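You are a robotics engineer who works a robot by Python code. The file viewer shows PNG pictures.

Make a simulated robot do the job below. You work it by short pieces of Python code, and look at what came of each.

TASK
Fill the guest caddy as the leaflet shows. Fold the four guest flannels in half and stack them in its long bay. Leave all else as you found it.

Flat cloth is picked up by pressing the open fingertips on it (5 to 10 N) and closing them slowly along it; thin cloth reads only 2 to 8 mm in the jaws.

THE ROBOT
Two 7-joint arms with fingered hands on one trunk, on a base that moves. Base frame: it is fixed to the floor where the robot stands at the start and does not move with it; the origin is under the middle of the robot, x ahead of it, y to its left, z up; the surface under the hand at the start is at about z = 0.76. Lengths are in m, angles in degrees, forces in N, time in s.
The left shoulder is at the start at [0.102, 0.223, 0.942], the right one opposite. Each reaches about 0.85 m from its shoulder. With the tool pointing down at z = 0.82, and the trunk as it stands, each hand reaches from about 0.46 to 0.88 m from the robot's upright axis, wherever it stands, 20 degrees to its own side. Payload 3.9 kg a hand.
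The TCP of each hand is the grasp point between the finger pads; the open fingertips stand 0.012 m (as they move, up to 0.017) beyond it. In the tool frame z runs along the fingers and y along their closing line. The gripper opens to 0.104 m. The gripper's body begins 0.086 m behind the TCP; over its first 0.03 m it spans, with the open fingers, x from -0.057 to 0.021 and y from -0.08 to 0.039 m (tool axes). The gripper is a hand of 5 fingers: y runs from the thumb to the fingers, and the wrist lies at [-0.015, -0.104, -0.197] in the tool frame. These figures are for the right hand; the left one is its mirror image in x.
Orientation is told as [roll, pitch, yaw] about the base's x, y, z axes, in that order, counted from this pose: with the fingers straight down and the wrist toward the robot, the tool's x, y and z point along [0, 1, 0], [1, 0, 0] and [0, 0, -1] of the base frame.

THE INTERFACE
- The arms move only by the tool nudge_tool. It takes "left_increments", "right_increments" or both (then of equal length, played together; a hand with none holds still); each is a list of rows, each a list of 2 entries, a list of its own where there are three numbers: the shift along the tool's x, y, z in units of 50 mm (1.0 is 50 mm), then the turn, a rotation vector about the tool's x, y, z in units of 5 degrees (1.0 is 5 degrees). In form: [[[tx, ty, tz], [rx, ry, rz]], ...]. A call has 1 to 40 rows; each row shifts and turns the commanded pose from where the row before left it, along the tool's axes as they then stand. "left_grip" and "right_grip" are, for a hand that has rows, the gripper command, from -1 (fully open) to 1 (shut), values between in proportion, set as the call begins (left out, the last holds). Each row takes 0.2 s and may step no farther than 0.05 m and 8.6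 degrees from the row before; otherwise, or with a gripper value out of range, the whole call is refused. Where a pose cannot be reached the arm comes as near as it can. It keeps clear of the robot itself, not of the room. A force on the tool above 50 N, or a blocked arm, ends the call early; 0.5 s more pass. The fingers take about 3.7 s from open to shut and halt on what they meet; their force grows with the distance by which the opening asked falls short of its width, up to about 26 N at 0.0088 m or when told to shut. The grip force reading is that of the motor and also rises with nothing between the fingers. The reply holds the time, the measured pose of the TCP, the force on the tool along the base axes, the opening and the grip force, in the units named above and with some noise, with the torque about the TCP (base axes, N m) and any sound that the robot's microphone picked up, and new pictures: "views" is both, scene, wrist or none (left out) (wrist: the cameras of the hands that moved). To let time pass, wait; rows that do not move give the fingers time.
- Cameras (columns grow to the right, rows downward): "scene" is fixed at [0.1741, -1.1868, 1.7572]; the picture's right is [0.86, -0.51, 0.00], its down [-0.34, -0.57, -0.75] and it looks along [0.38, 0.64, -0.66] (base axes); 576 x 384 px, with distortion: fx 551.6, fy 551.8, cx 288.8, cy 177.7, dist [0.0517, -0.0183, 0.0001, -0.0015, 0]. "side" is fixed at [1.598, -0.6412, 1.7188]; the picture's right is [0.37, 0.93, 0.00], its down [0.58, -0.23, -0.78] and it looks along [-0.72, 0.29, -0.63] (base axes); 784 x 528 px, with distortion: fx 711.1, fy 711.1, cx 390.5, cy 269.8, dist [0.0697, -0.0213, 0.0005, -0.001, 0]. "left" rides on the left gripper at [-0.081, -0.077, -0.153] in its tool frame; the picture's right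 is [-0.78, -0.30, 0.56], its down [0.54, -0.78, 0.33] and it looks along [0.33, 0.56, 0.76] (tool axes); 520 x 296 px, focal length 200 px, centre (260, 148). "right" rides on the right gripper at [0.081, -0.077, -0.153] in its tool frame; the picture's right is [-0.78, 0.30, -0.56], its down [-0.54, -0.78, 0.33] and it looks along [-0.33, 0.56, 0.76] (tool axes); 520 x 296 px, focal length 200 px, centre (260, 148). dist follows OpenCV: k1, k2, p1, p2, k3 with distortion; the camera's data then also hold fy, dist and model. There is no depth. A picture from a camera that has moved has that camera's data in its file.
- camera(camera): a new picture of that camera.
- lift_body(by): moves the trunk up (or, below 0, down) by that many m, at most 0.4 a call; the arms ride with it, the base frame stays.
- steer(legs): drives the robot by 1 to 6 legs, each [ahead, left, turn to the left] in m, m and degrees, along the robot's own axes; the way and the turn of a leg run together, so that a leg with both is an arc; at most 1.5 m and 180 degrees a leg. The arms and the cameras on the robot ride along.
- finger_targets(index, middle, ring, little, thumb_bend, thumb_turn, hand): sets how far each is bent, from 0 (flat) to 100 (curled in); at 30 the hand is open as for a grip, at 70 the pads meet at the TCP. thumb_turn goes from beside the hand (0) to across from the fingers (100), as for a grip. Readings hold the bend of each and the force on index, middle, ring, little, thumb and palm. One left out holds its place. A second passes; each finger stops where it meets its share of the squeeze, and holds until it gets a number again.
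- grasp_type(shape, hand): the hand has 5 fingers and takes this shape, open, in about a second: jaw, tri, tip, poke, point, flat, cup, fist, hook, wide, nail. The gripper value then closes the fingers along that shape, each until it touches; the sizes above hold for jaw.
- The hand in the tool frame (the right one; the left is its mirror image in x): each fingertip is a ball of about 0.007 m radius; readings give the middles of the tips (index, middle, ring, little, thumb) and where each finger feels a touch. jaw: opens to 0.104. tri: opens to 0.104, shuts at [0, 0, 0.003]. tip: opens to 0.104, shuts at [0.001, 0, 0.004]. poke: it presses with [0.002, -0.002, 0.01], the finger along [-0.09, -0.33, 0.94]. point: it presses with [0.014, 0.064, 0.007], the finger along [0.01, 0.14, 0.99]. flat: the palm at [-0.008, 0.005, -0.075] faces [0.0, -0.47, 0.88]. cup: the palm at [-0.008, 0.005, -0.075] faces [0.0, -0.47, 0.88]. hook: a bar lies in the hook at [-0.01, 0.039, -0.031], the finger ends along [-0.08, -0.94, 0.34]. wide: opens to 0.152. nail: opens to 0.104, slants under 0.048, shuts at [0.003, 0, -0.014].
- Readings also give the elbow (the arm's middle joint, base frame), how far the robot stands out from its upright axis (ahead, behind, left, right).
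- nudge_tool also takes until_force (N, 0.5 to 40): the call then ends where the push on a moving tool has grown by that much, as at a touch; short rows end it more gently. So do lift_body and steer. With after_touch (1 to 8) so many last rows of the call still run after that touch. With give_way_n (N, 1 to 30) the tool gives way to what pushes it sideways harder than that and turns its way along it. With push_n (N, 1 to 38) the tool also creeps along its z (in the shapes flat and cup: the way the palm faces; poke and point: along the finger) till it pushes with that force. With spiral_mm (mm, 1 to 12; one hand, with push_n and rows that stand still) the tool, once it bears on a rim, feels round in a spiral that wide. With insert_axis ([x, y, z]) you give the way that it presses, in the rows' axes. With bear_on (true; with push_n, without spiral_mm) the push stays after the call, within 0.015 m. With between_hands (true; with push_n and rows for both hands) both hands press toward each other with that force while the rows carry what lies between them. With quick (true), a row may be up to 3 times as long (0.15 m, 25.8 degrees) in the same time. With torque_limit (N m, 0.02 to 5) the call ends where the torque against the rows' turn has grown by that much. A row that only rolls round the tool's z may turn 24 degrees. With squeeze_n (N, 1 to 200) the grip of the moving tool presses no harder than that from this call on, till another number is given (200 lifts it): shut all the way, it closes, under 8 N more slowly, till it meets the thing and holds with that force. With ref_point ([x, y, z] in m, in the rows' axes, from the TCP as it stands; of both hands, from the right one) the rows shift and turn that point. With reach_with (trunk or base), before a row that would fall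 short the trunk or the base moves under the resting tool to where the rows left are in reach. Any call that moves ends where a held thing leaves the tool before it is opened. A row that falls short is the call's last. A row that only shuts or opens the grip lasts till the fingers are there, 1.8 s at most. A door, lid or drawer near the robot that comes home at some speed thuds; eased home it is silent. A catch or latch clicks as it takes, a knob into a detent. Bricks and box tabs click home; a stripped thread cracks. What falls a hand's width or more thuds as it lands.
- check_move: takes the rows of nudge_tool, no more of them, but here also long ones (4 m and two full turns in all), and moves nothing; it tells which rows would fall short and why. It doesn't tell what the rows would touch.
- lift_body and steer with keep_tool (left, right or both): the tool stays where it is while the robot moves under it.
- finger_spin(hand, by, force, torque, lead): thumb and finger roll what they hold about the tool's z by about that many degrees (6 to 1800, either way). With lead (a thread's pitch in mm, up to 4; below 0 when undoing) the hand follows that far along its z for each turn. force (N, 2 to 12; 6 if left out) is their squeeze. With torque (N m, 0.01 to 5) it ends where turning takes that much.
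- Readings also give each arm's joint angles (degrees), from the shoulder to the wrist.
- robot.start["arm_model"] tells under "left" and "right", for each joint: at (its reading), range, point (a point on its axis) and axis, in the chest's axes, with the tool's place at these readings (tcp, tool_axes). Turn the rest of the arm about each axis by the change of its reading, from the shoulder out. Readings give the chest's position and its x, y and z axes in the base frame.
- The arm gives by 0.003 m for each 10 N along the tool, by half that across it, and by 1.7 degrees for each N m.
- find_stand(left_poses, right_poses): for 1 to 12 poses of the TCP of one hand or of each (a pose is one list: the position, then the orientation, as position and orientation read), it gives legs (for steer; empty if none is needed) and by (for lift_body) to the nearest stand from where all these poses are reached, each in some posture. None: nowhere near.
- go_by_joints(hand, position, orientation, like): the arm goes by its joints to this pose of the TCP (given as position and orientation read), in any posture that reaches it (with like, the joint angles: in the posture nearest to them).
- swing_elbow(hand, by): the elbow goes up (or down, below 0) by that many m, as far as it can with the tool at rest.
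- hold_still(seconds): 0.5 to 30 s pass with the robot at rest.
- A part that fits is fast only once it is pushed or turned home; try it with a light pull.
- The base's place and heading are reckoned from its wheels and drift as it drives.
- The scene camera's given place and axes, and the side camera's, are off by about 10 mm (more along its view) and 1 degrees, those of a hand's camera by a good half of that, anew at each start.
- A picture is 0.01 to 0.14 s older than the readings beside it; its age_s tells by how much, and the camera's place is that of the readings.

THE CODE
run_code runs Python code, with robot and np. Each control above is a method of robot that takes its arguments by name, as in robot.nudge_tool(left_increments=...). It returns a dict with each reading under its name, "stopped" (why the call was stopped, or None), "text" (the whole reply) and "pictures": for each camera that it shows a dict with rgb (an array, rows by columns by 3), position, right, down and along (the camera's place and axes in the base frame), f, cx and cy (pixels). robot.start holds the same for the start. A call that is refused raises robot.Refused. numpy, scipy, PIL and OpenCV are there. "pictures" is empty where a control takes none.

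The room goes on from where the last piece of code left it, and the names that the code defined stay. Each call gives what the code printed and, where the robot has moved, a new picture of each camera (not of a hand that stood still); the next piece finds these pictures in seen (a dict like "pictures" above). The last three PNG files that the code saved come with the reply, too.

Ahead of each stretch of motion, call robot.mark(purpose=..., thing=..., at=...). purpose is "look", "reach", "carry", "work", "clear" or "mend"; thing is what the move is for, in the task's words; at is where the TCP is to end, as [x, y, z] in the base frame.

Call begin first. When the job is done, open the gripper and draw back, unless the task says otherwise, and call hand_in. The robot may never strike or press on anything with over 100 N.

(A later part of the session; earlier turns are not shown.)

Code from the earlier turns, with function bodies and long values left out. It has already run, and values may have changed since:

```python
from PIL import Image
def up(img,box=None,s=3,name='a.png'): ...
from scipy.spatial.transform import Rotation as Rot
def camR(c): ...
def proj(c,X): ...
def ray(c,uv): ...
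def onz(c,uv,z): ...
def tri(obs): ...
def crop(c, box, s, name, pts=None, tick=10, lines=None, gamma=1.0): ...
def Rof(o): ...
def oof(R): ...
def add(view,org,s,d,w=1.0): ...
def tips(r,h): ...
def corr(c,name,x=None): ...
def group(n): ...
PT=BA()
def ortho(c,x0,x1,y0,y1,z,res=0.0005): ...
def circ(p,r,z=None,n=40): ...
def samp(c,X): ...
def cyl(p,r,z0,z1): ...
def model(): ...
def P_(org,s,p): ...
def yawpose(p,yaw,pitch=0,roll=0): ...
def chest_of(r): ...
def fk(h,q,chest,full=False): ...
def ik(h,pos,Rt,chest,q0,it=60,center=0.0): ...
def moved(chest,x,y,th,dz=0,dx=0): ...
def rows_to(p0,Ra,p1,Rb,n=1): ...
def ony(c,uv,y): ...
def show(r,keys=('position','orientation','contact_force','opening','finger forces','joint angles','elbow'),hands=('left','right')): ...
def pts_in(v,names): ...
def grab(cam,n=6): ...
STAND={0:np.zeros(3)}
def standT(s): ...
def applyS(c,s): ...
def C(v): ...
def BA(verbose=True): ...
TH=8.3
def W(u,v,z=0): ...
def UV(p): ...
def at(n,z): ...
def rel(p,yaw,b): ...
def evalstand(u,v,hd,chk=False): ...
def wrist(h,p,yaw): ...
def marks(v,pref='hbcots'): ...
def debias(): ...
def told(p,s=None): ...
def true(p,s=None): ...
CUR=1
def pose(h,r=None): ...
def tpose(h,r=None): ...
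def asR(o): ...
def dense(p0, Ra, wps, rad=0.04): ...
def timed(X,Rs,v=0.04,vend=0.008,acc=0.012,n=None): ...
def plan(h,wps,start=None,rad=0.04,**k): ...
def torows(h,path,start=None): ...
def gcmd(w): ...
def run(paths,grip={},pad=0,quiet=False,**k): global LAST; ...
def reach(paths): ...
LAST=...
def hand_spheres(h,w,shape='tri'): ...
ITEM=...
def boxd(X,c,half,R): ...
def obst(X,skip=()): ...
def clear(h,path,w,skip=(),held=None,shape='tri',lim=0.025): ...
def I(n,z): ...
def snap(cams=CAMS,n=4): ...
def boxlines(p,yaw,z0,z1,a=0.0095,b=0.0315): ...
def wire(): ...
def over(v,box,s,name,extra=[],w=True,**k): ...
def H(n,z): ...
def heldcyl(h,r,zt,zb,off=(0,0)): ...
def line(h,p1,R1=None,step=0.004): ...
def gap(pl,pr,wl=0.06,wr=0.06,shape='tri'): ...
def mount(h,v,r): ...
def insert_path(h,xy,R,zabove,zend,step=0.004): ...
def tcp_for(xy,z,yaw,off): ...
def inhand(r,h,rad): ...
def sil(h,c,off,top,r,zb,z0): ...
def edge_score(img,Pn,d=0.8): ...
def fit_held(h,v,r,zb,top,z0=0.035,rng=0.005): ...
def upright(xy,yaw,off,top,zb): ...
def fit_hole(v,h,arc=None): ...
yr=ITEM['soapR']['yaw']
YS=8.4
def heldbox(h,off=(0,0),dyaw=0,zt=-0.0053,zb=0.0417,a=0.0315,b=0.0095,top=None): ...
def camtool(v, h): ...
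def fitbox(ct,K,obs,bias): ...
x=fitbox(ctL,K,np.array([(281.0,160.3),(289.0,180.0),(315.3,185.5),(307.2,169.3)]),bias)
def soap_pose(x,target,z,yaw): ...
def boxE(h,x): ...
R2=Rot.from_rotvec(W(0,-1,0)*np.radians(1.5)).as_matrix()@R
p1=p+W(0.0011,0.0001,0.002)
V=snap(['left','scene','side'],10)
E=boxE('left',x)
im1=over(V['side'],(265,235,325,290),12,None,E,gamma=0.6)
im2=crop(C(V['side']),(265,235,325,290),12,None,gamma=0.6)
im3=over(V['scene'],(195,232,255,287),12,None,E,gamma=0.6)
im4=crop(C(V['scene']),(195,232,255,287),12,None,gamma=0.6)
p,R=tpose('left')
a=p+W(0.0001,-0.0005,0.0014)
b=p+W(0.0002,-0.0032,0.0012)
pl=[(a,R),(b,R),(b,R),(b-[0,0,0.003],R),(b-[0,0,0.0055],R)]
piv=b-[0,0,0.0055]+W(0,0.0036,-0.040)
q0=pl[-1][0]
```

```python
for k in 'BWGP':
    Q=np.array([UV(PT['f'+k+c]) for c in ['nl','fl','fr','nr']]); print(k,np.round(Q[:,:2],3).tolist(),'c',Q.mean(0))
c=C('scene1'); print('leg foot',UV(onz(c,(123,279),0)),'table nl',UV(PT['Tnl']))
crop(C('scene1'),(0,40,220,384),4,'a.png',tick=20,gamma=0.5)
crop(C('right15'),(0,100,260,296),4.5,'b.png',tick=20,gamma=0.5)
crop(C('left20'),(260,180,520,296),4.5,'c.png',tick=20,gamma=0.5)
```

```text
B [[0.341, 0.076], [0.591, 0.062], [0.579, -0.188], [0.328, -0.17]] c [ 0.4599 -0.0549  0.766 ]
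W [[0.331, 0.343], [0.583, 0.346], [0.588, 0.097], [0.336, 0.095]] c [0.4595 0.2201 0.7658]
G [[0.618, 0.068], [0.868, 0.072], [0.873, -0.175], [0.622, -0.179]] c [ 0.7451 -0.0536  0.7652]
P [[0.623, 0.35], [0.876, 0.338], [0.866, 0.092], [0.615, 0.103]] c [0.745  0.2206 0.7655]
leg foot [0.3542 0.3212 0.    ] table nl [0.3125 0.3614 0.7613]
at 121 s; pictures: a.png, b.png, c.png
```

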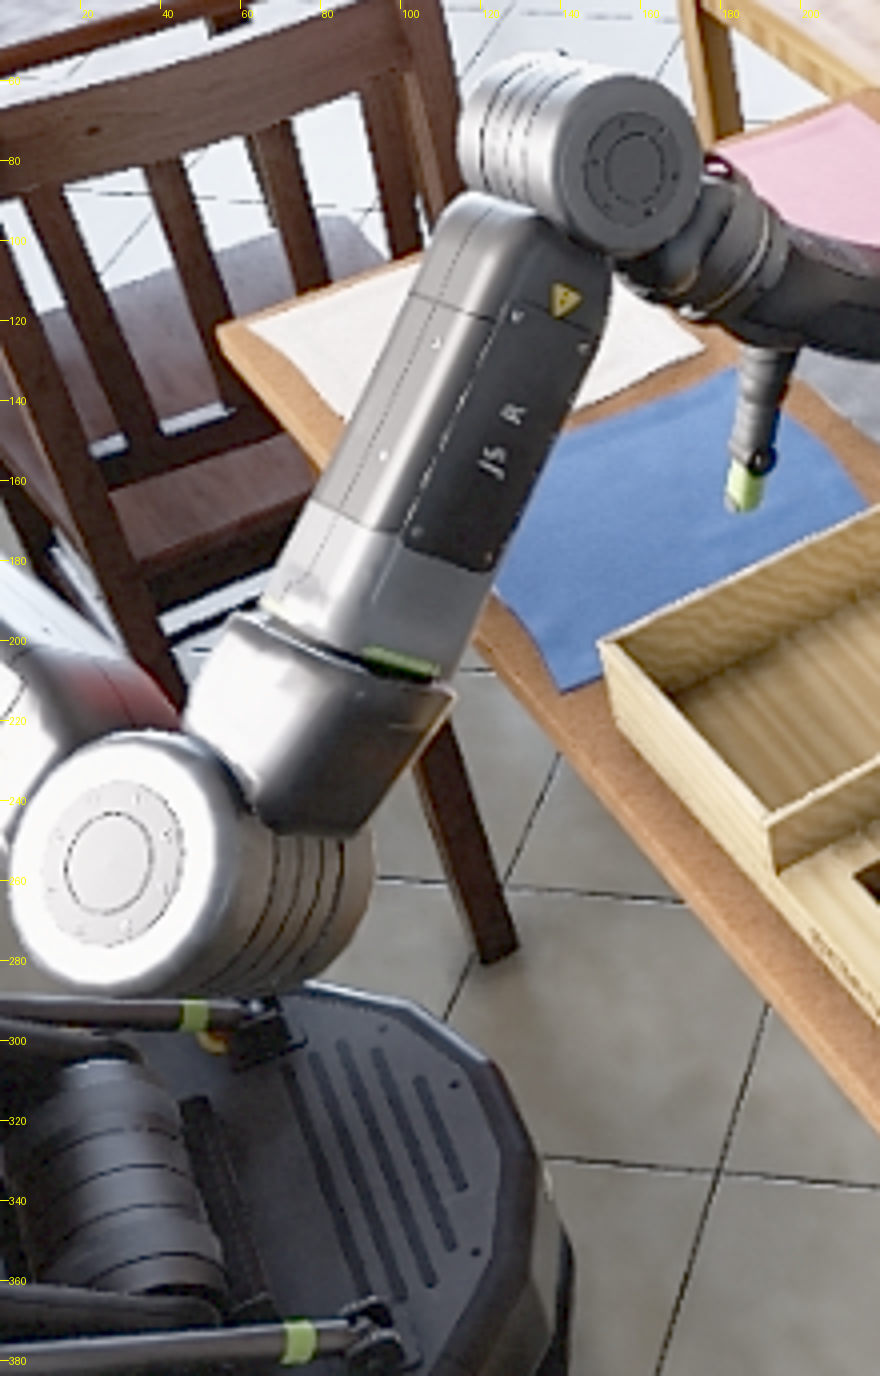

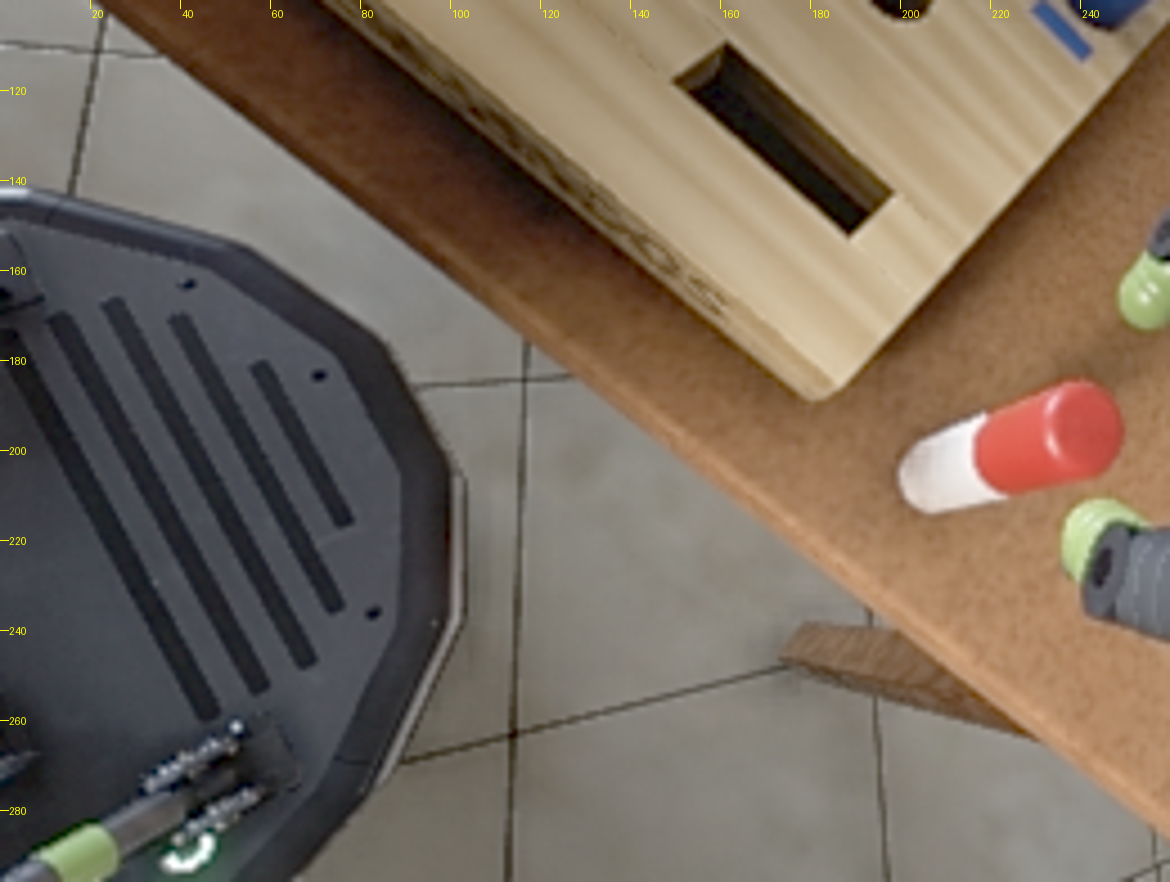

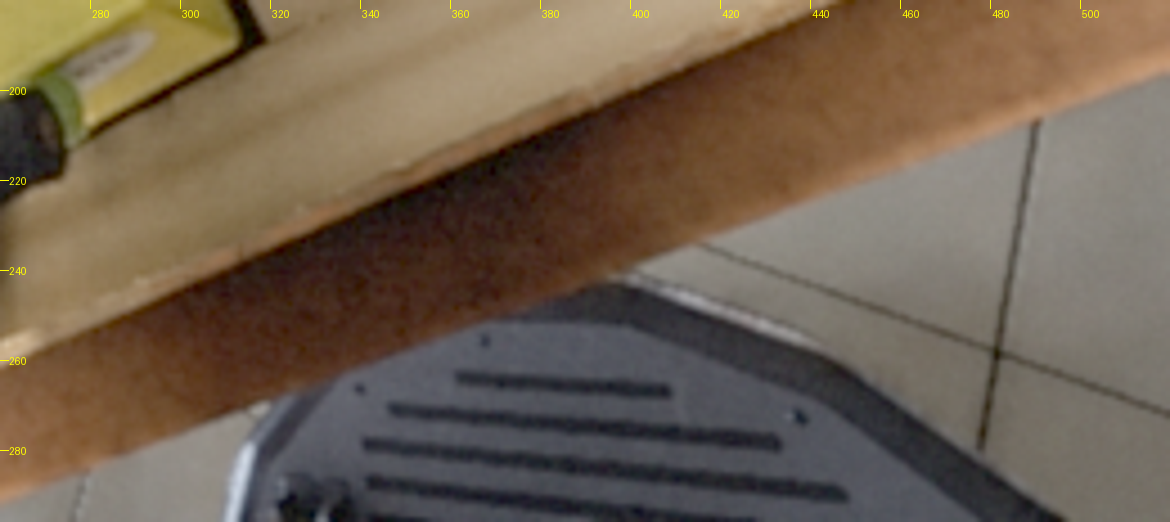

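```python
def torel(P,b):
    Rz=Rot.from_euler('z',b[2],degrees=True).as_matrix(); return Rz.T@(np.array(P)-np.array([b[0],b[1],0]))
b1=[0.1345,-0.3594,-12.3]
for z in (0.25,0.3,0.35):
    print(z,[np.round(onz(C('scene1'),P_((0,40),4,p),z)[:2],2).tolist() for p in [(455,1085),(476,1251),(384,1028)]],[np.round(torel(onz(C('right15'),P_((0,100),4.5,p),z),b1)[:2],2).tolist() for p in [(320,376),(374,612),(187,284)]])
for z in (0.1,0.2,0.28):
    print('outline',z,[np.round(torel(onz(C('right15'),P_((0,100),4.5,p),z),b1)[:2],2).tolist() for p in [(30,188),(245,243),(385,340),(466,480),(464,620),(385,790)]])
# chair
c1,c2=C('scene1'),C('side1')
print('chair top far corner',UV(tri([(c1,P_((0,40),4,(445,-10))),(c2,(719,140))])),'chair near top',UV(onz(c2,(592,80),0.95)))
print('chair leg',UV(onz(c1,P_((0,40),4,(175,700)),0.2)),UV(onz(c1,P_((0,40),4,(100,500)),0.45)))
FC={k:UV(np.mean([PT['f'+k+c] for c in ['nl','fl','fr','nr']],0))[:2] for k in 'BWGP'}
UB=0.5025
def pairs(u,v,z,far,d=0.08):
    s=1 if far=='left' else -1
    return {'left':(W(u+s*d,v,z),TH-90),'right':(W(u-s*d,v,z),TH+90)}
def margin(sets,u,v,hd,zs=1.19,xs=0.018):
    b=W(u,v); Rz=Rot.from_euler('z',hd+TH,degrees=True).as_matrix(); m=1
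    for h,sg in(('left',1),('right',-1)):
        w=(sets[h]-b)@Rz; d=np.linalg.norm(w-np.array([xs,sg*0.223,zs]),axis=1)
        m=min(m,(d-0.26).min(),(0.628-d).min()*1.5,(np.hypot(np.maximum(w[:,0]-xs-0.08,0),np.maximum(np.abs(w[:,1])-0.15,0))-0.10).min())
    return m
def wr(ps): return {h:np.array([wrist(h,*p[h]) for p in ps]) for h in('left','right')}
def search(ps,zs=1.19,xs=0.018,hds=np.arange(-45,46,7.5)):
    S=wr(ps); out=[]
    for u in np.arange(0.0,0.261,0.02):
        for v in np.arange(-0.5,0.25,0.025):
            if np.hypot(u-0.354,v-0.321)<0.37: continue
            for hd in hds: out.append((margin(S,u,v,hd,zs,xs),u,v,hd))
    return np.round(max(out),3)
for far in('left','right'):
    place=[pairs(UB,-0.37,0.96,far),pairs(UB,-0.385,0.87,far),pairs(UB,-0.28,0.785,far)]
    print(far,'place',search(place))
    for k in 'BWGP':
        pick=[pairs(*FC[k],0.772,far),pairs(*FC[k],0.93,far)]
        print(k,'pick',search(pick),'both',search(pick+place),'both low',search(pick+place,1.08))
```

```text
0.25 [[0.22, 0.04], [0.19, -0.12], [0.19, 0.12]] [[0.22, 0.04], [0.19, -0.12], [0.19, 0.12]]
0.3 [[0.22, -0.0], [0.19, -0.15], [0.19, 0.08]] [[0.22, 0.02], [0.2, -0.12], [0.19, 0.1]]
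0.35 [[0.22, -0.04], [0.19, -0.19], [0.18, 0.04]] [[0.23, 0.01], [0.2, -0.12], [0.2, 0.09]]
outline 0.1 [[0.13, 0.28], [0.22, 0.19], [0.26, 0.08], [0.26, -0.05], [0.22, -0.15], [0.14, -0.23]]
outline 0.2 [[0.14, 0.23], [0.22, 0.16], [0.26, 0.06], [0.26, -0.06], [0.23, -0.15], [0.15, -0.22]]
outline 0.28 [[0.15, 0.2], [0.22, 0.13], [0.26, 0.04], [0.26, -0.07], [0.23, -0.15], [0.16, -0.22]]
chair top far corner [0.5937 0.4949 0.9164] chair near top [0.2328 0.4469 0.95  ]
chair leg [0.2163 0.6414 0.2   ] [0.2246 0.6473 0.45  ]
left place [  0.195   0.14   -0.075 -37.5  ]
B pick [  0.189   0.02   -0.025 -22.5  ] both [ 0.118  0.06  -0.3   -7.5  ] both low [  0.13    0.02   -0.225 -22.5  ]
W pick [  0.173   0.02    0.15  -15.   ] both [ 0.073  0.14  -0.125 -7.5  ] both low [  0.086   0.12   -0.125 -15.   ]
G pick [  0.122   0.26   -0.05  -22.5  ] both [  0.088   0.26   -0.05  -30.   ] both low [  0.093   0.2    -0.025 -22.5  ]
P pick [ 0.009  0.26  -0.05  -7.5  ] both [ 0.009  0.26  -0.05  -7.5  ] both low [ 0.023  0.22  -0.025 -7.5  ]
right place [ 0.177  0.06  -0.35  22.5  ]
B pick [ 0.187  0.02  -0.075 22.5  ] both [ 0.138  0.06  -0.25  22.5  ] both low [ 0.153  0.04  -0.25  22.5  ]
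W pick [ 0.186  0.04   0.075 30.   ] both [ 0.072  0.1   -0.15  37.5  ] both low [ 0.091  0.1   -0.1   22.5  ]
G pick [ 0.127  0.26  -0.075 22.5  ] both [ 0.012  0.18  -0.1   22.5  ] both low [ 0.032  0.16  -0.1   22.5  ]
P pick [ 0.021  0.26  -0.05  37.5  ] both [-0.009  0.22  -0.025 30.   ] both low [ 0.005  0.2   -0.025 30.   ]
at 121 s; pictures: none, as the robot has not moved
```

```python
ITEM['soapL']=dict(p=PT['slotL'][:2].copy(),yaw=YS,top=0.819)
robot.mark(purpose='clear',thing='soap',at=list(W(0.5,-0.27,0.95)))
r=run({'left':[]},grip={'left':0.032},pad=1)
p,R=tpose('left')
pl=plan('left',[(np.r_[p[:2]+W(-0.004,0)[:2],0.91],YS,0.035),(W(0.44,-0.34,0.94),-25,0.06),(W(0.5,-0.26,0.95),TH-90)])
pr=plan('right',[(I('soapR',0.875),yr,0.04),(W(0.39,-0.66,0.875),7,0.04),(H('slotR',0.872),YS,0.02),(H('slotR',0.847),YS)],n=len(pl))
clear('left',pl,0.032); clear('right',pr+[(H('slotR',0.813),asR(YS))],0.02,skip=('soapR',),held=(0.031,0.042)); gap(pl,pr,0.032,0.02); reach({'left':pl,'right':pr+[(H('slotR',0.813),asR(YS))]})
```

```text
rows 1 t 123.0 stopped: None []
  left [ 0.4533 -0.411   0.8122] [ 3.8 -0.9  8.3] err None F [0.1, 0.1, 0.4] T [-0.03, 0.05, 0.01] open 0.0326 ff [0.1, 0.1, 0.1, 0.0, 0.0, 0.1] q [75.7, 8.5, -113.3, 117.6, 39.5, -105.8, 134.6]
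left clear {'deck': (15, 0), 'wallR': (25, 0), 'oS2': (9, 0), 'soapL': (5, 0)} of 19
right clear {'deck': (3, 19), 'oS1': (8, 18), 'held-deck': (-25, 19)} of 20
hand gap 0.123 0
n 20 ['left hand would fall short: row 7, 8, 9, 10, 11, 12, 13, 14, 15, 16, 17, 18 (row 7: joint 4 at its end (1 is at the shoulder); short by 0.02 m and 5.0 degrees; another posture of the arm reaches the last pose; with reach_with the robot looks for a place from which the rows are in reach)']
at 123 s; pictures: scene, left, side
```

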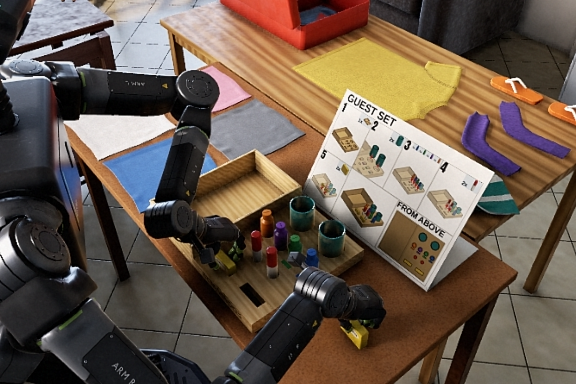

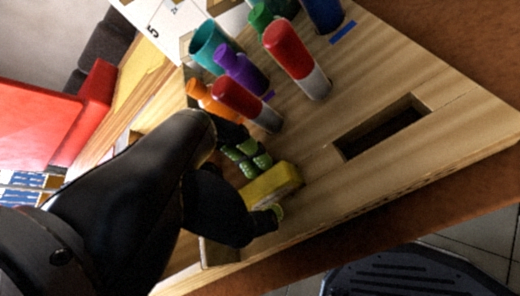

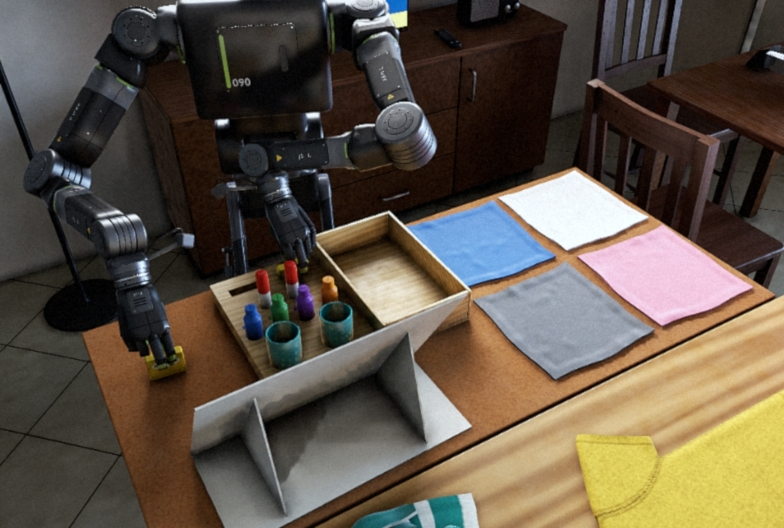

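```python
pl=plan('left',[(np.r_[p[:2]+W(-0.002,0)[:2],0.905],YS,0.025),(W(0.51,-0.39,0.92),-12,0.06),(W(0.55,-0.26,0.93),TH-90)])
pr=plan('right',[(I('soapR',0.875),yr,0.04),(W(0.39,-0.66,0.875),7,0.04),(H('slotR',0.872),YS,0.02),(H('slotR',0.847),YS)],n=len(pl))
clear('left',pl,0.032); gap(pl,pr,0.032,0.02); reach({'left':pl,'right':pr+[(H('slotR',0.813),asR(YS))]})
```

```text
left clear {'deck': (16, 0), 'wallR': (25, 0), 'oS2': (9, 0), 'soapL': (5, 0)} of 19
hand gap 0.123 0
n 20 ['every row is in reach']
at 123 s; pictures: scene, side
```

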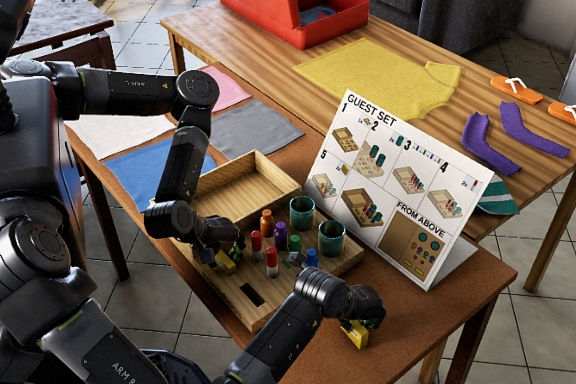

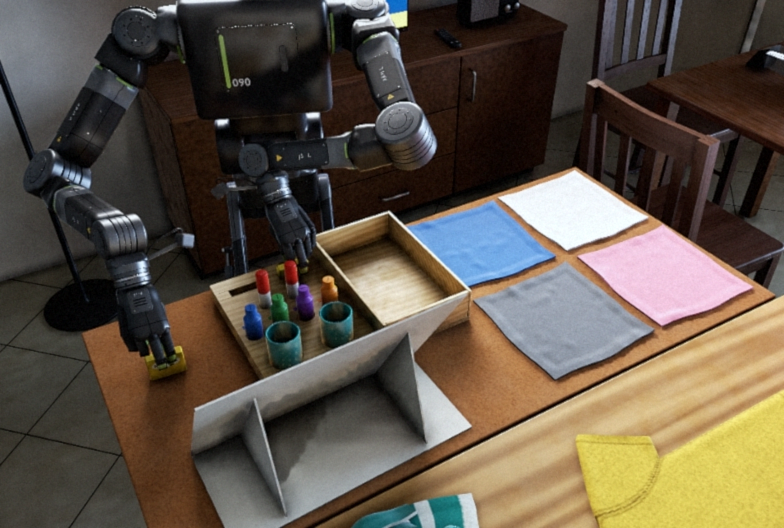

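```python
Rtilt=Rot.from_rotvec(W(1,0,0)*np.radians(4.5)).as_matrix()@asR(YS)
pr=plan('right',[(I('soapR',0.875),yr,0.04),(W(0.39,-0.66,0.875),7,0.04),(H('slotR',0.872)+W(0,-0.001),Rtilt,0.02),(H('slotR',0.846)+W(0,-0.001),Rtilt)],n=len(pl))
reach({'left':pl,'right':pr})
robot.mark(purpose='carry',thing='soap',at=list(H('slotR',0.813)))
run({'left':pl,'right':pr})
print(LAST['right_touch'],LAST['right_fingertips'])
V=snap(['right','scene','side','left'],8)
x0=np.array([0,0,-0.0006,0,0,0.]); E=boxE('right',x0)
over(V['right'],(140,130,290,240),9,'a.png',E,gamma=0.7); crop(C(V['right']),(140,130,290,240),9,'b.png',gamma=0.7)
im1=over(V['side'],(215,250,275,305),12,None,E,gamma=0.6); im3=over(V['scene'],(222,255,282,310),12,None,E,gamma=0.6)
Image.fromarray(np.hstack([im1,im3])).save('c.png')
```

```text
n 19 ['every row is in reach']
rows 19 t 128.1 stopped: None []
  left [ 0.5824 -0.1775  0.9302] [  0.2  -0.4 -81.7] err [0.7 0.4 0.2] F [-0.1, 0.2, 0.1] T [-0.04, -0.01, 0.02] open 0.0326 ff [0.0, 0.0, 0.1, 0.0, 0.0, 0.0] q [103.2, 73.5, -115.8, 110.0, 115.7, -46.0, -47.8]
  right [ 0.4673 -0.5148  0.8458] [4.4 0.1 8.1] err [-0.2  0.1 -0.2] F [-0.3, 0.3, -0.6] T [-0.03, -0.03, -0.01] open 0.014 ff [4.7, 4.8, 0.0, 0.1, 9.3, 0.0] q [23.2, 34.3, -47.3, 129.9, 20.9, -82.6, 42.1]
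[[0.008, 0.0097, 0.0044], [-0.0092, 0.0105, 0.0047], None, None, [-0.0005, -0.0102, 0.0029]] [[0.0078, 0.0145, 0.0042], [-0.0087, 0.0158, 0.0042], [-0.0249, -0.0041, -0.066], [-0.0368, -0.0057, -0.0707], [-0.0002, -0.0152, 0.0032]]
{'right': 'right25', 'scene': 'scene25', 'side': 'side25', 'left': 'left25'}
at 128 s; pictures: scene, right, left, side, a.png, b.png, c.png
```

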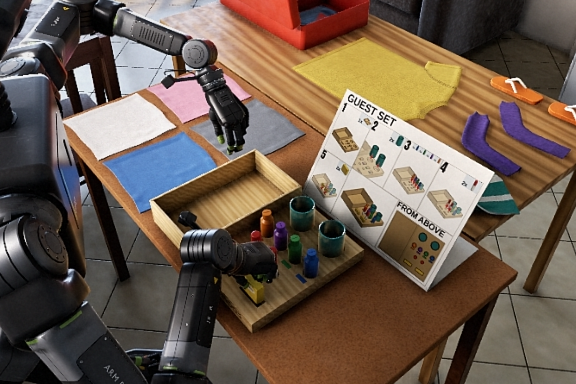

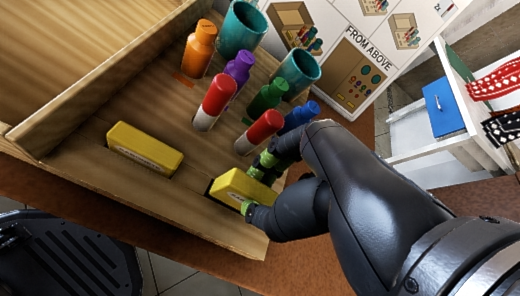

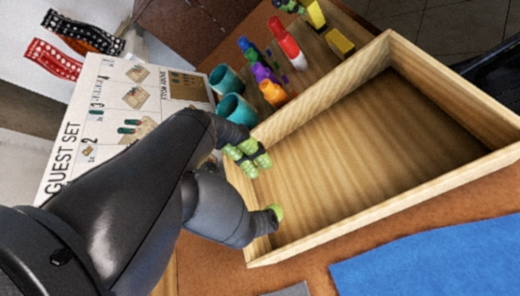

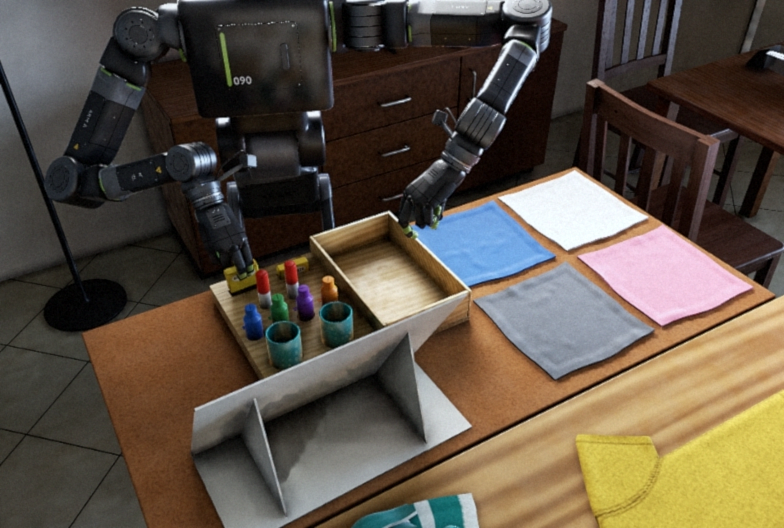

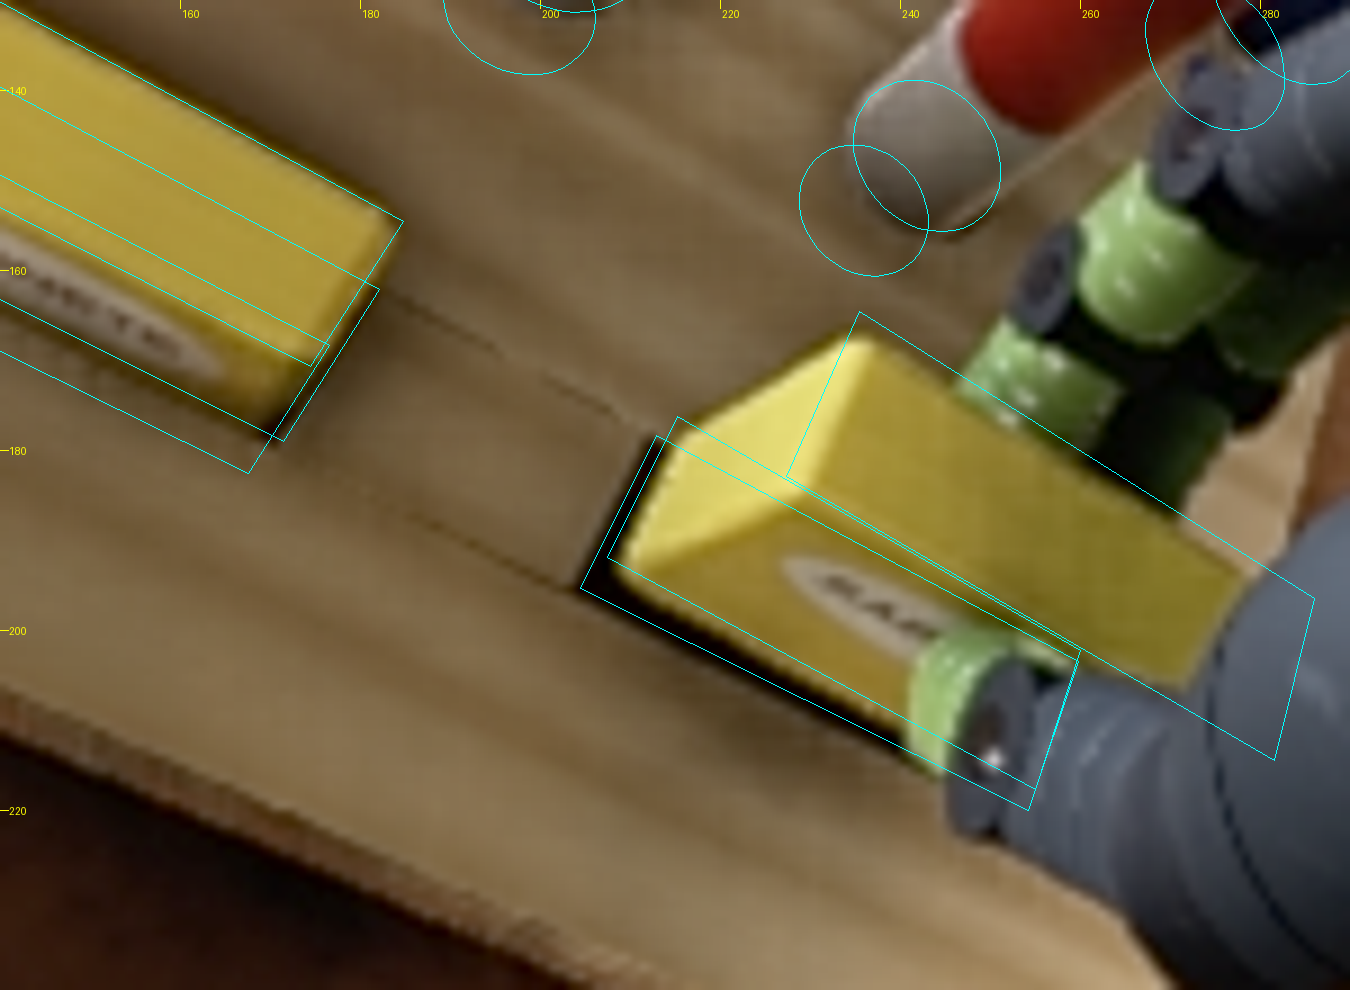

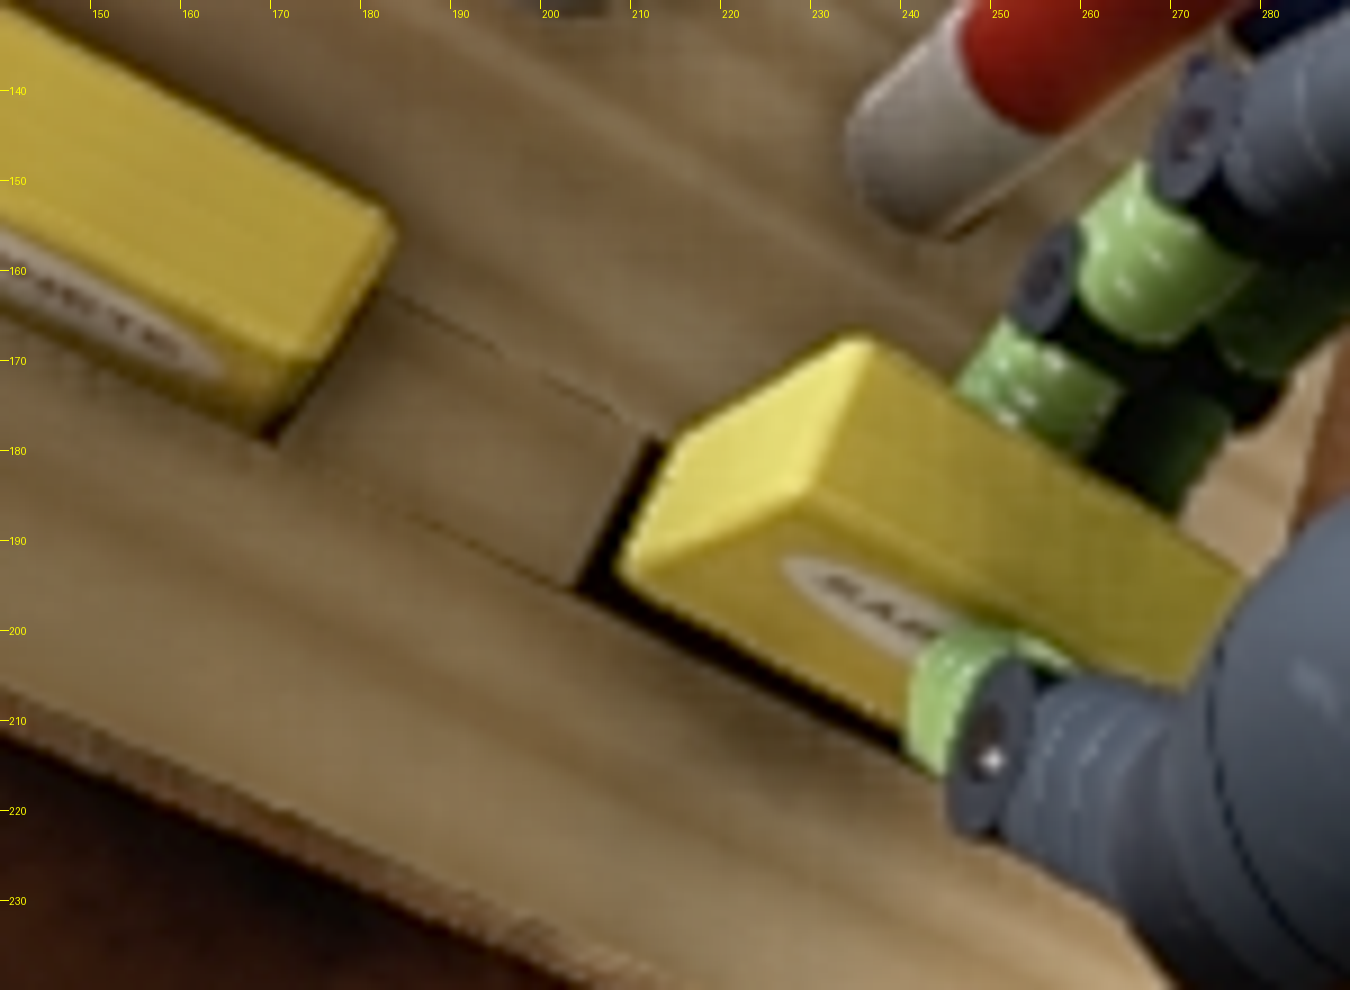

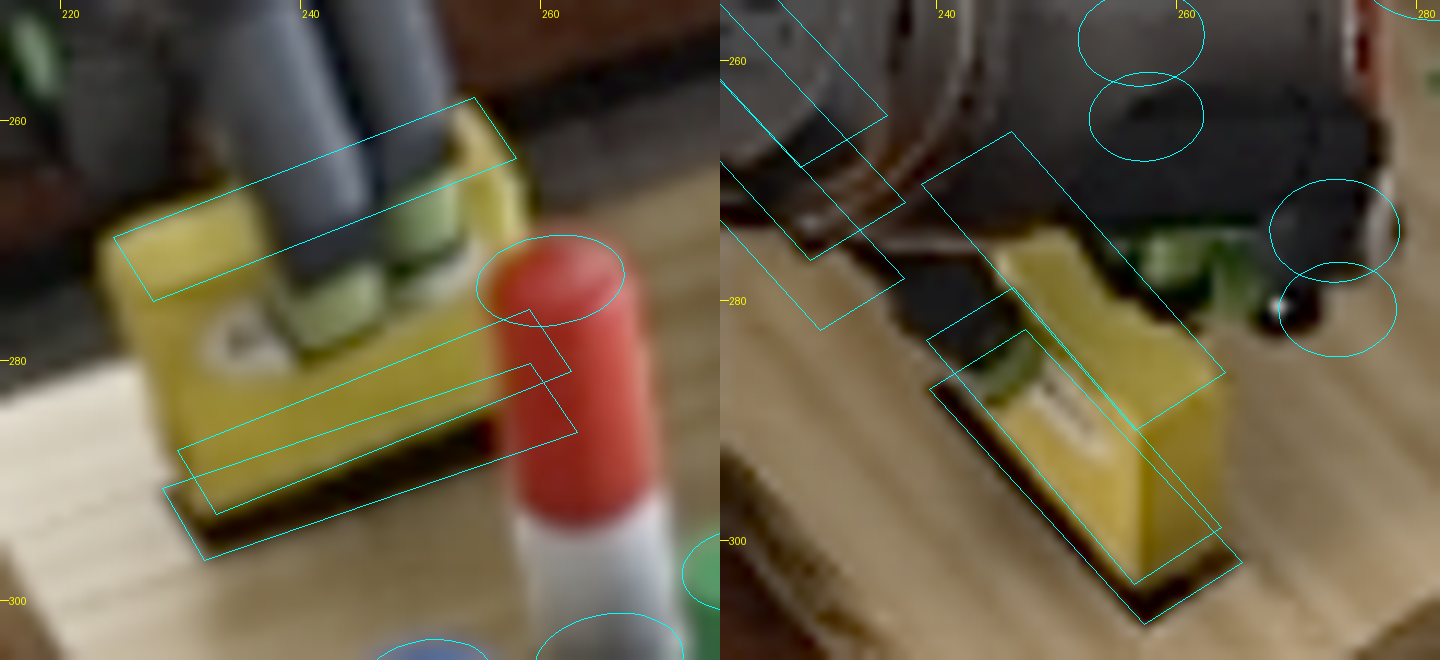

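```python
p,R=tpose('right')
a=p+W(0.0013,0.0009,0)
pl=[(np.r_[a[:2],0.8425],R),(np.r_[a[:2],0.8395],R),(np.r_[a[:2],0.837],R),(np.r_[a[:2],0.8346],R)]
b=np.r_[a[:2],0.8344]+W(0,-0.0023)
pl+=[(b,R),(b,R),(b-[0,0,0.003],R),(b-[0,0,0.006],R)]
q0=pl[-1][0]; piv=q0+W(0,0.0032,-0.040)
for ang,dz in [(1.5,0.002),(3,0.004),(4.2,0.0065),(4.4,0.010),(4.4,0.0135),(4.4,0.017),(4.4,0.0205)]:
    Q=Rot.from_rotvec(-W(1,0,0)*np.radians(ang)).as_matrix(); pl.append((piv+Q@(q0-piv)-[0,0,dz],Q@R))
print(UV(pl[-1][0]-PT['slotR']),oof(pl[-1][1]))
r=run({'right':pl},until_force=3.5)
```

```text
[0.0011 0.0008 0.013 ] [0.     0.087  8.1267]
rows 15 t 131.8 stopped: stopped in row 15 (right hand): the force on the tool changed by as much as was asked; the commanded pose now lies on the row's line, as far along as the tool got []
  right [ 0.4682 -0.5128  0.8132] [ 0.2 -0.1  8.4] err [-0.1  0.1  5.2] F [0.0, 0.0, -0.1] T [0.01, 0.01, 0.01] open 0.014 ff [4.8, 4.8, 0.0, 0.1, 9.6, 0.0] q [21.9, 33.1, -52.1, 126.3, 13.4, -80.4, 41.9]
at 132 s; pictures: scene, right, side
```

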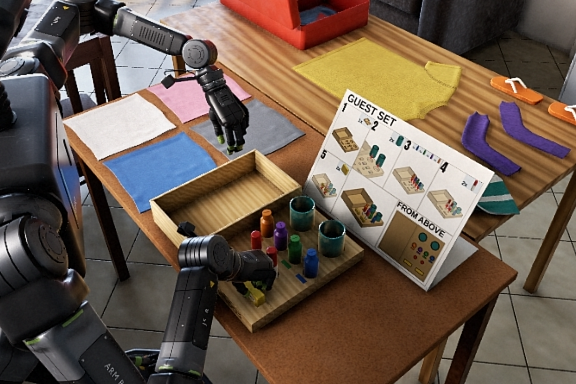

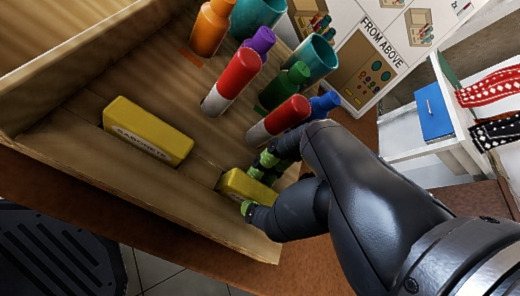

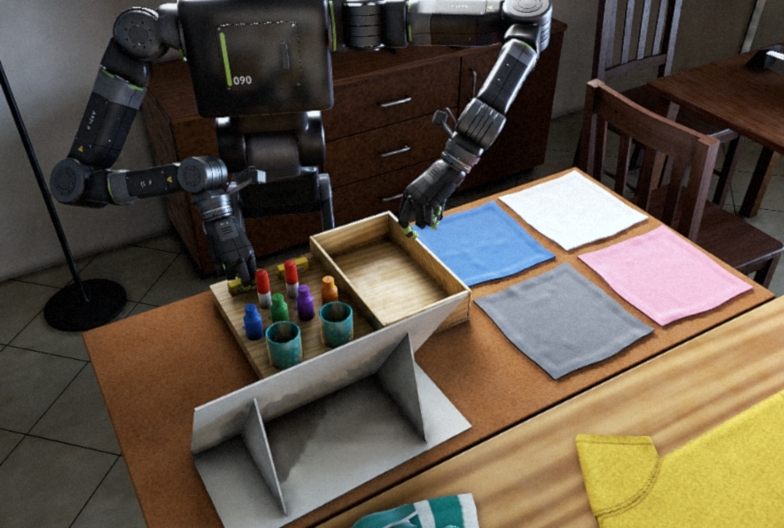

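```python
ITEM['soapR']=dict(p=PT['slotR'][:2].copy(),yaw=YS,top=0.819)
def base_true():
    x,y,hd=LAST['robot x, y, heading']; p=true([x,y,0]); return np.array([p[0],p[1],hd+np.degrees(STAND[CUR][2])])
def Tb(b): return Rot.from_euler('z',b[2],degrees=True).as_matrix(),np.array([b[0],b[1],0])
def standW(u,v,hd): p=W(u,v); return np.array([p[0],p[1],hd+TH])
def as_here(b,P,R):
    Ra,ta=Tb(base_true()); Rb,tb=Tb(b); Q=Ra@Rb.T; return Q@(np.array(P)-tb)+ta,Q@asR(R)
def trial(b,seq,pre={}):
    rows={}
    for h in('left','right'):
        path=list(pre.get(h,[]))+[as_here(b,*s[h]) for s in seq]; rows[h]=path
    n=max(len(v) for v in rows.values())
    for h in rows: rows[h]=[tpose(h)]*(n-len(rows[h]))+rows[h]
    t=robot.check_move(**{h+'_increments':torows(h,rows[h]) for h in rows})['text']
    return [l[:230] for l in t.split('\n') if 'fingertips' not in l]
p,R=tpose('right')
pre={'right':[(np.r_[p[:2],0.91],R),(W(0.40,-0.58,0.92),asR(TH+40)),(W(0.38,-0.56,0.92),asR(TH+75))]}
def seqfor(k,far='left'):
    u,v=FC[k]
    return [pairs(u,v,0.90,far),pairs(u,v,0.772,far),pairs(u,v,0.93,far),pairs((u+UB)/2,(v-0.37)/2,0.96,far),pairs(UB,-0.37,0.96,far),pairs(UB,-0.385,0.87,far),pairs(UB,-0.28,0.785,far),pairs(UB,-0.27,0.90,far)]
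print(UV(np.r_[base_true()[:2],0]),base_true()[2]-TH)
for st_ in [(0.06,-0.25,-10),(0.08,-0.15,-10),(0.10,-0.10,-10),(0.14,-0.125,-7.5),(0.08,-0.05,-15),(0.10,-0.05,-5)]:
    for k in 'BW':
        print(st_,k,round(margin(wr(seqfor(k)),*st_),3),trial(standW(*st_),seqfor(k),pre))
```

```text
[ 0.0814 -0.375   0.    ] -20.56611646722269
(0.06, -0.25, -10) B 0.11 ['every row is in reach']
(0.06, -0.25, -10) W -0.142 ['right hand would fall short: row 4, 5, 6, 7 (row 4: joint 2 at its end (1 is at the shoulder); short by 0.199 m and 1.0 degrees; another posture of the arm reaches the last pose; with reach_with the robot looks for a place from wh']
(0.08, -0.15, -10) B 0.057 ['every row is in reach']
(0.08, -0.15, -10) W -0.007 ['right hand would fall short: row 4, 5, 6, 7 (row 4: joint 2 at its end (1 is at the shoulder); short by 0.097 m and 0.0 degrees; another posture of the arm reaches the last pose; with reach_with the robot looks for a place from wh']
(0.1, -0.1, -10) B 0.032 ['every row is in reach']
(0.1, -0.1, -10) W 0.032 ['right hand would fall short: row 4, 5, 6 (row 4: joint 2 at its end (1 is at the shoulder); short by 0.044 m and 0.0 degrees; another posture of the arm reaches the last pose; with reach_with the robot looks for a place from which']
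(0.14, -0.125, -7.5) B 0.031 ['every row is in reach']
(0.14, -0.125, -7.5) W 0.063 ['right hand would fall short: row 4, 5, 6, 7 (row 4: joint 2 at its end (1 is at the shoulder); short by 0.058 m and 0.0 degrees; another posture of the arm reaches the last pose; with reach_with the robot looks for a place from wh']
(0.08, -0.05, -15) B -0.014 ['left hand would fall short: row 9 (row 9: joint 2 at its end (1 is at the shoulder); short by 0.018 m and 0.0 degrees; another posture of the arm reaches the last pose; with reach_with the robot looks for a place from which the ro']
(0.08, -0.05, -15) W -0.014 ['left hand would fall short: row 9 (row 9: joint 2 at its end (1 is at the shoulder); short by 0.018 m and 0.0 degrees; another posture of the arm reaches the last pose; with reach_with the robot looks for a place from which the ro', 'right hand would fall short: row 4, 5, 6 (row 4: joint 2 at its end (1 is at the shoulder); short by 0.022 m and 0.0 degrees; another posture of the arm reaches the last pose; with reach_with the robot looks for a place from which']
(0.1, -0.05, -5) B -0.043 ['left hand would fall short: row 8, 9, 10 (row 8: joint 2 at its end (1 is at the shoulder); short by 0.019 m and 0.0 degrees; another posture of the arm reaches the last pose; with reach_with the robot looks for a place from which']
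(0.1, -0.05, -5) W -0.043 ['left hand would fall short: row 8, 9, 10 (row 8: joint 2 at its end (1 is at the shoulder); short by 0.019 m and 0.0 degrees; another posture of the arm reaches the last pose; with reach_with the robot looks for a place from which']
at 132 s; pictures: scene, side
```

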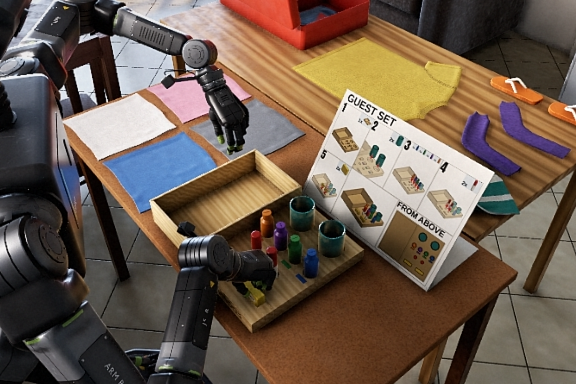

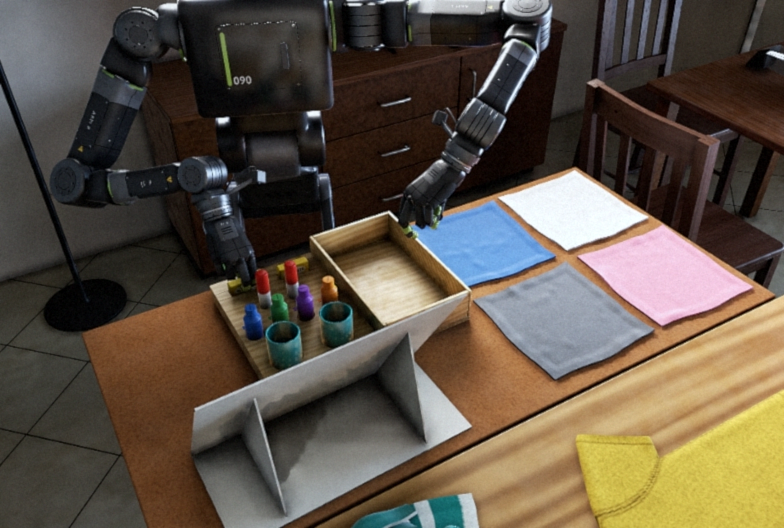

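```python
robot.mark(purpose='clear',thing='soap',at=list(W(0.39,-0.53,0.93)))
r=run({'right':[]},grip={'right':0.029},pad=1)
p,R=tpose('right')
pr=plan('right',[(np.r_[p[:2]+W(-0.004,0)[:2],0.905],YS,0.02),(W(0.40,-0.56,0.92),TH+35,0.03),(W(0.40,-0.50,0.925),TH+77)])
clear('right',pr,0.029); gap([tpose('left')],pr); reach({'right':pr})
```

```text
rows 1 t 133.1 stopped: None []
  right [ 0.4683 -0.5128  0.8132] [ 0.2 -0.1  8.4] err None F [-0.2, 0.0, 0.0] T [0.0, -0.02, 0.0] open 0.0264 ff [0.1, 0.0, 0.0, 0.1, 0.0, 0.0] q [21.9, 33.1, -52.1, 126.3, 13.4, -80.3, 41.9]
right clear {'deck': (17, 0), 'oS1': (5, 0), 'soapR': (4, 0)} of 17
hand gap 0.168 16
n 17 ['every row is in reach']
at 133 s; pictures: scene, right, side
```

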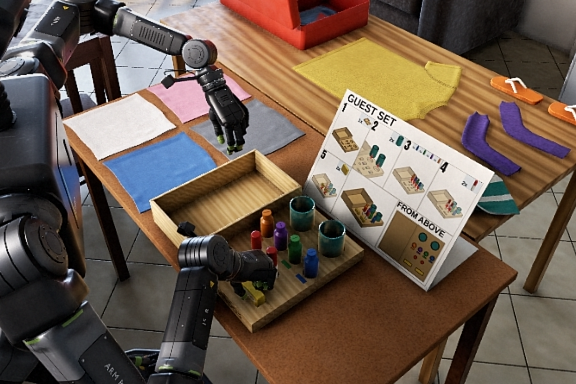

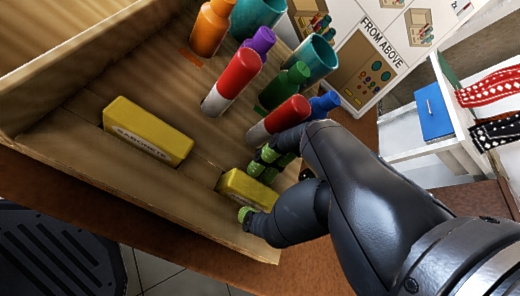

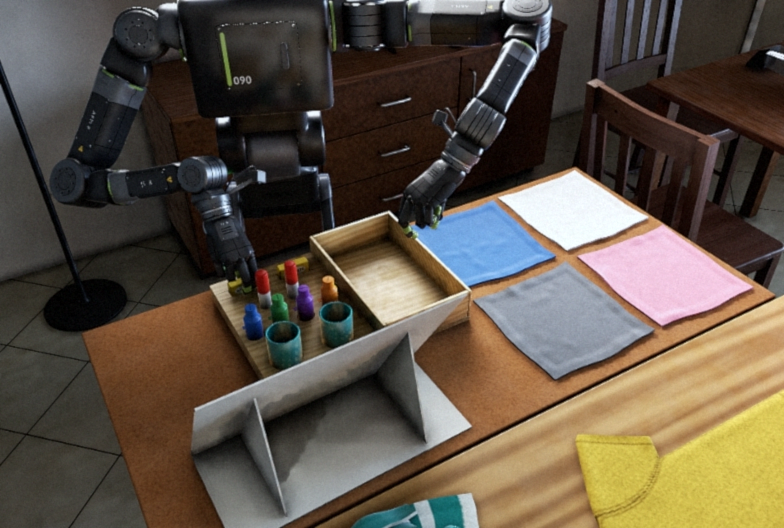

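```python
run({'right':pr})
def leg_to(b):
    a=base_true(); d=torel(np.r_[b[:2],0],a)[:2]; th=np.radians(b[2]-a[2])
    if abs(th)>1e-4:
        M=np.array([[np.sin(th),np.cos(th)-1],[1-np.cos(th),np.sin(th)]])/th; d=np.linalg.solve(M,d)
    return [float(d[0]),float(d[1]),float(np.degrees(th))]
def drive(u,v,hd,via=None,**k):
    global LAST,CUR
    L=leg_to(standW(u,v,hd)); print('leg',np.round(L,3))
    r=robot.steer(legs=[L],**k); LAST=r
    STAND[CUR+1]=STAND[CUR].copy(); CUR+=1
    b=base_true(); print('stopped',r['stopped'],'base',UV(np.r_[b[:2],0])[:2],b[2]-TH)
    for h in('left','right'): p,R=tpose(h); print(h,UV(p),np.round(oof(R)-[0,0,TH],1),r[h+'_opening'],r[h+'_finger forces'])
    return r
robot.mark(purpose='reach',thing='blue flannel',at=list(W(FC['B'][0]+0.08,FC['B'][1],0.775)))
drive(0.07,-0.21,-8)
V=snap()
over(V['left'],(200,0,520,296),4,'a.png',[circ(PT[k],0.002) for k in PT if k[0] in 'bf']); over(V['right'],(0,0,360,296),3.6,'b.png',[circ(PT[k],0.002) for k in PT if k[0] in 'bf'])
```

```text
rows 17 t 136.8 stopped: None []
  right [ 0.4688 -0.4367  0.9239] [ 0.   0.5 85.2] err [ 0.8  0.3 -1.1] F [-0.1, -0.2, 0.4] T [0.0, -0.02, 0.0] open 0.0266 ff [0.0, 0.1, 0.0, 0.0, 0.1, 0.0] q [48.4, 25.7, -51.4, 113.8, 75.6, -84.6, -27.1]
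leg [-0.052  0.157 12.566]
stopped None base [ 0.0714 -0.2107] -8.466116467222694
left [0.505  0.004  0.9296] [  0.1  -0.5 -77.7] 0.0326 [0.1, 0.0, 0.0, 0.0, 0.0, 0.0]
right [ 0.4089 -0.2626  0.9242] [-0.   0.5 89.1] 0.0266 [0.1, 0.1, 0.0, 0.0, 0.0, 0.0]
{'scene': 'scene26', 'side': 'side26', 'left': 'left26', 'right': 'right26'}
at 139 s; pictures: scene, right, left, side, a.png, b.png
```

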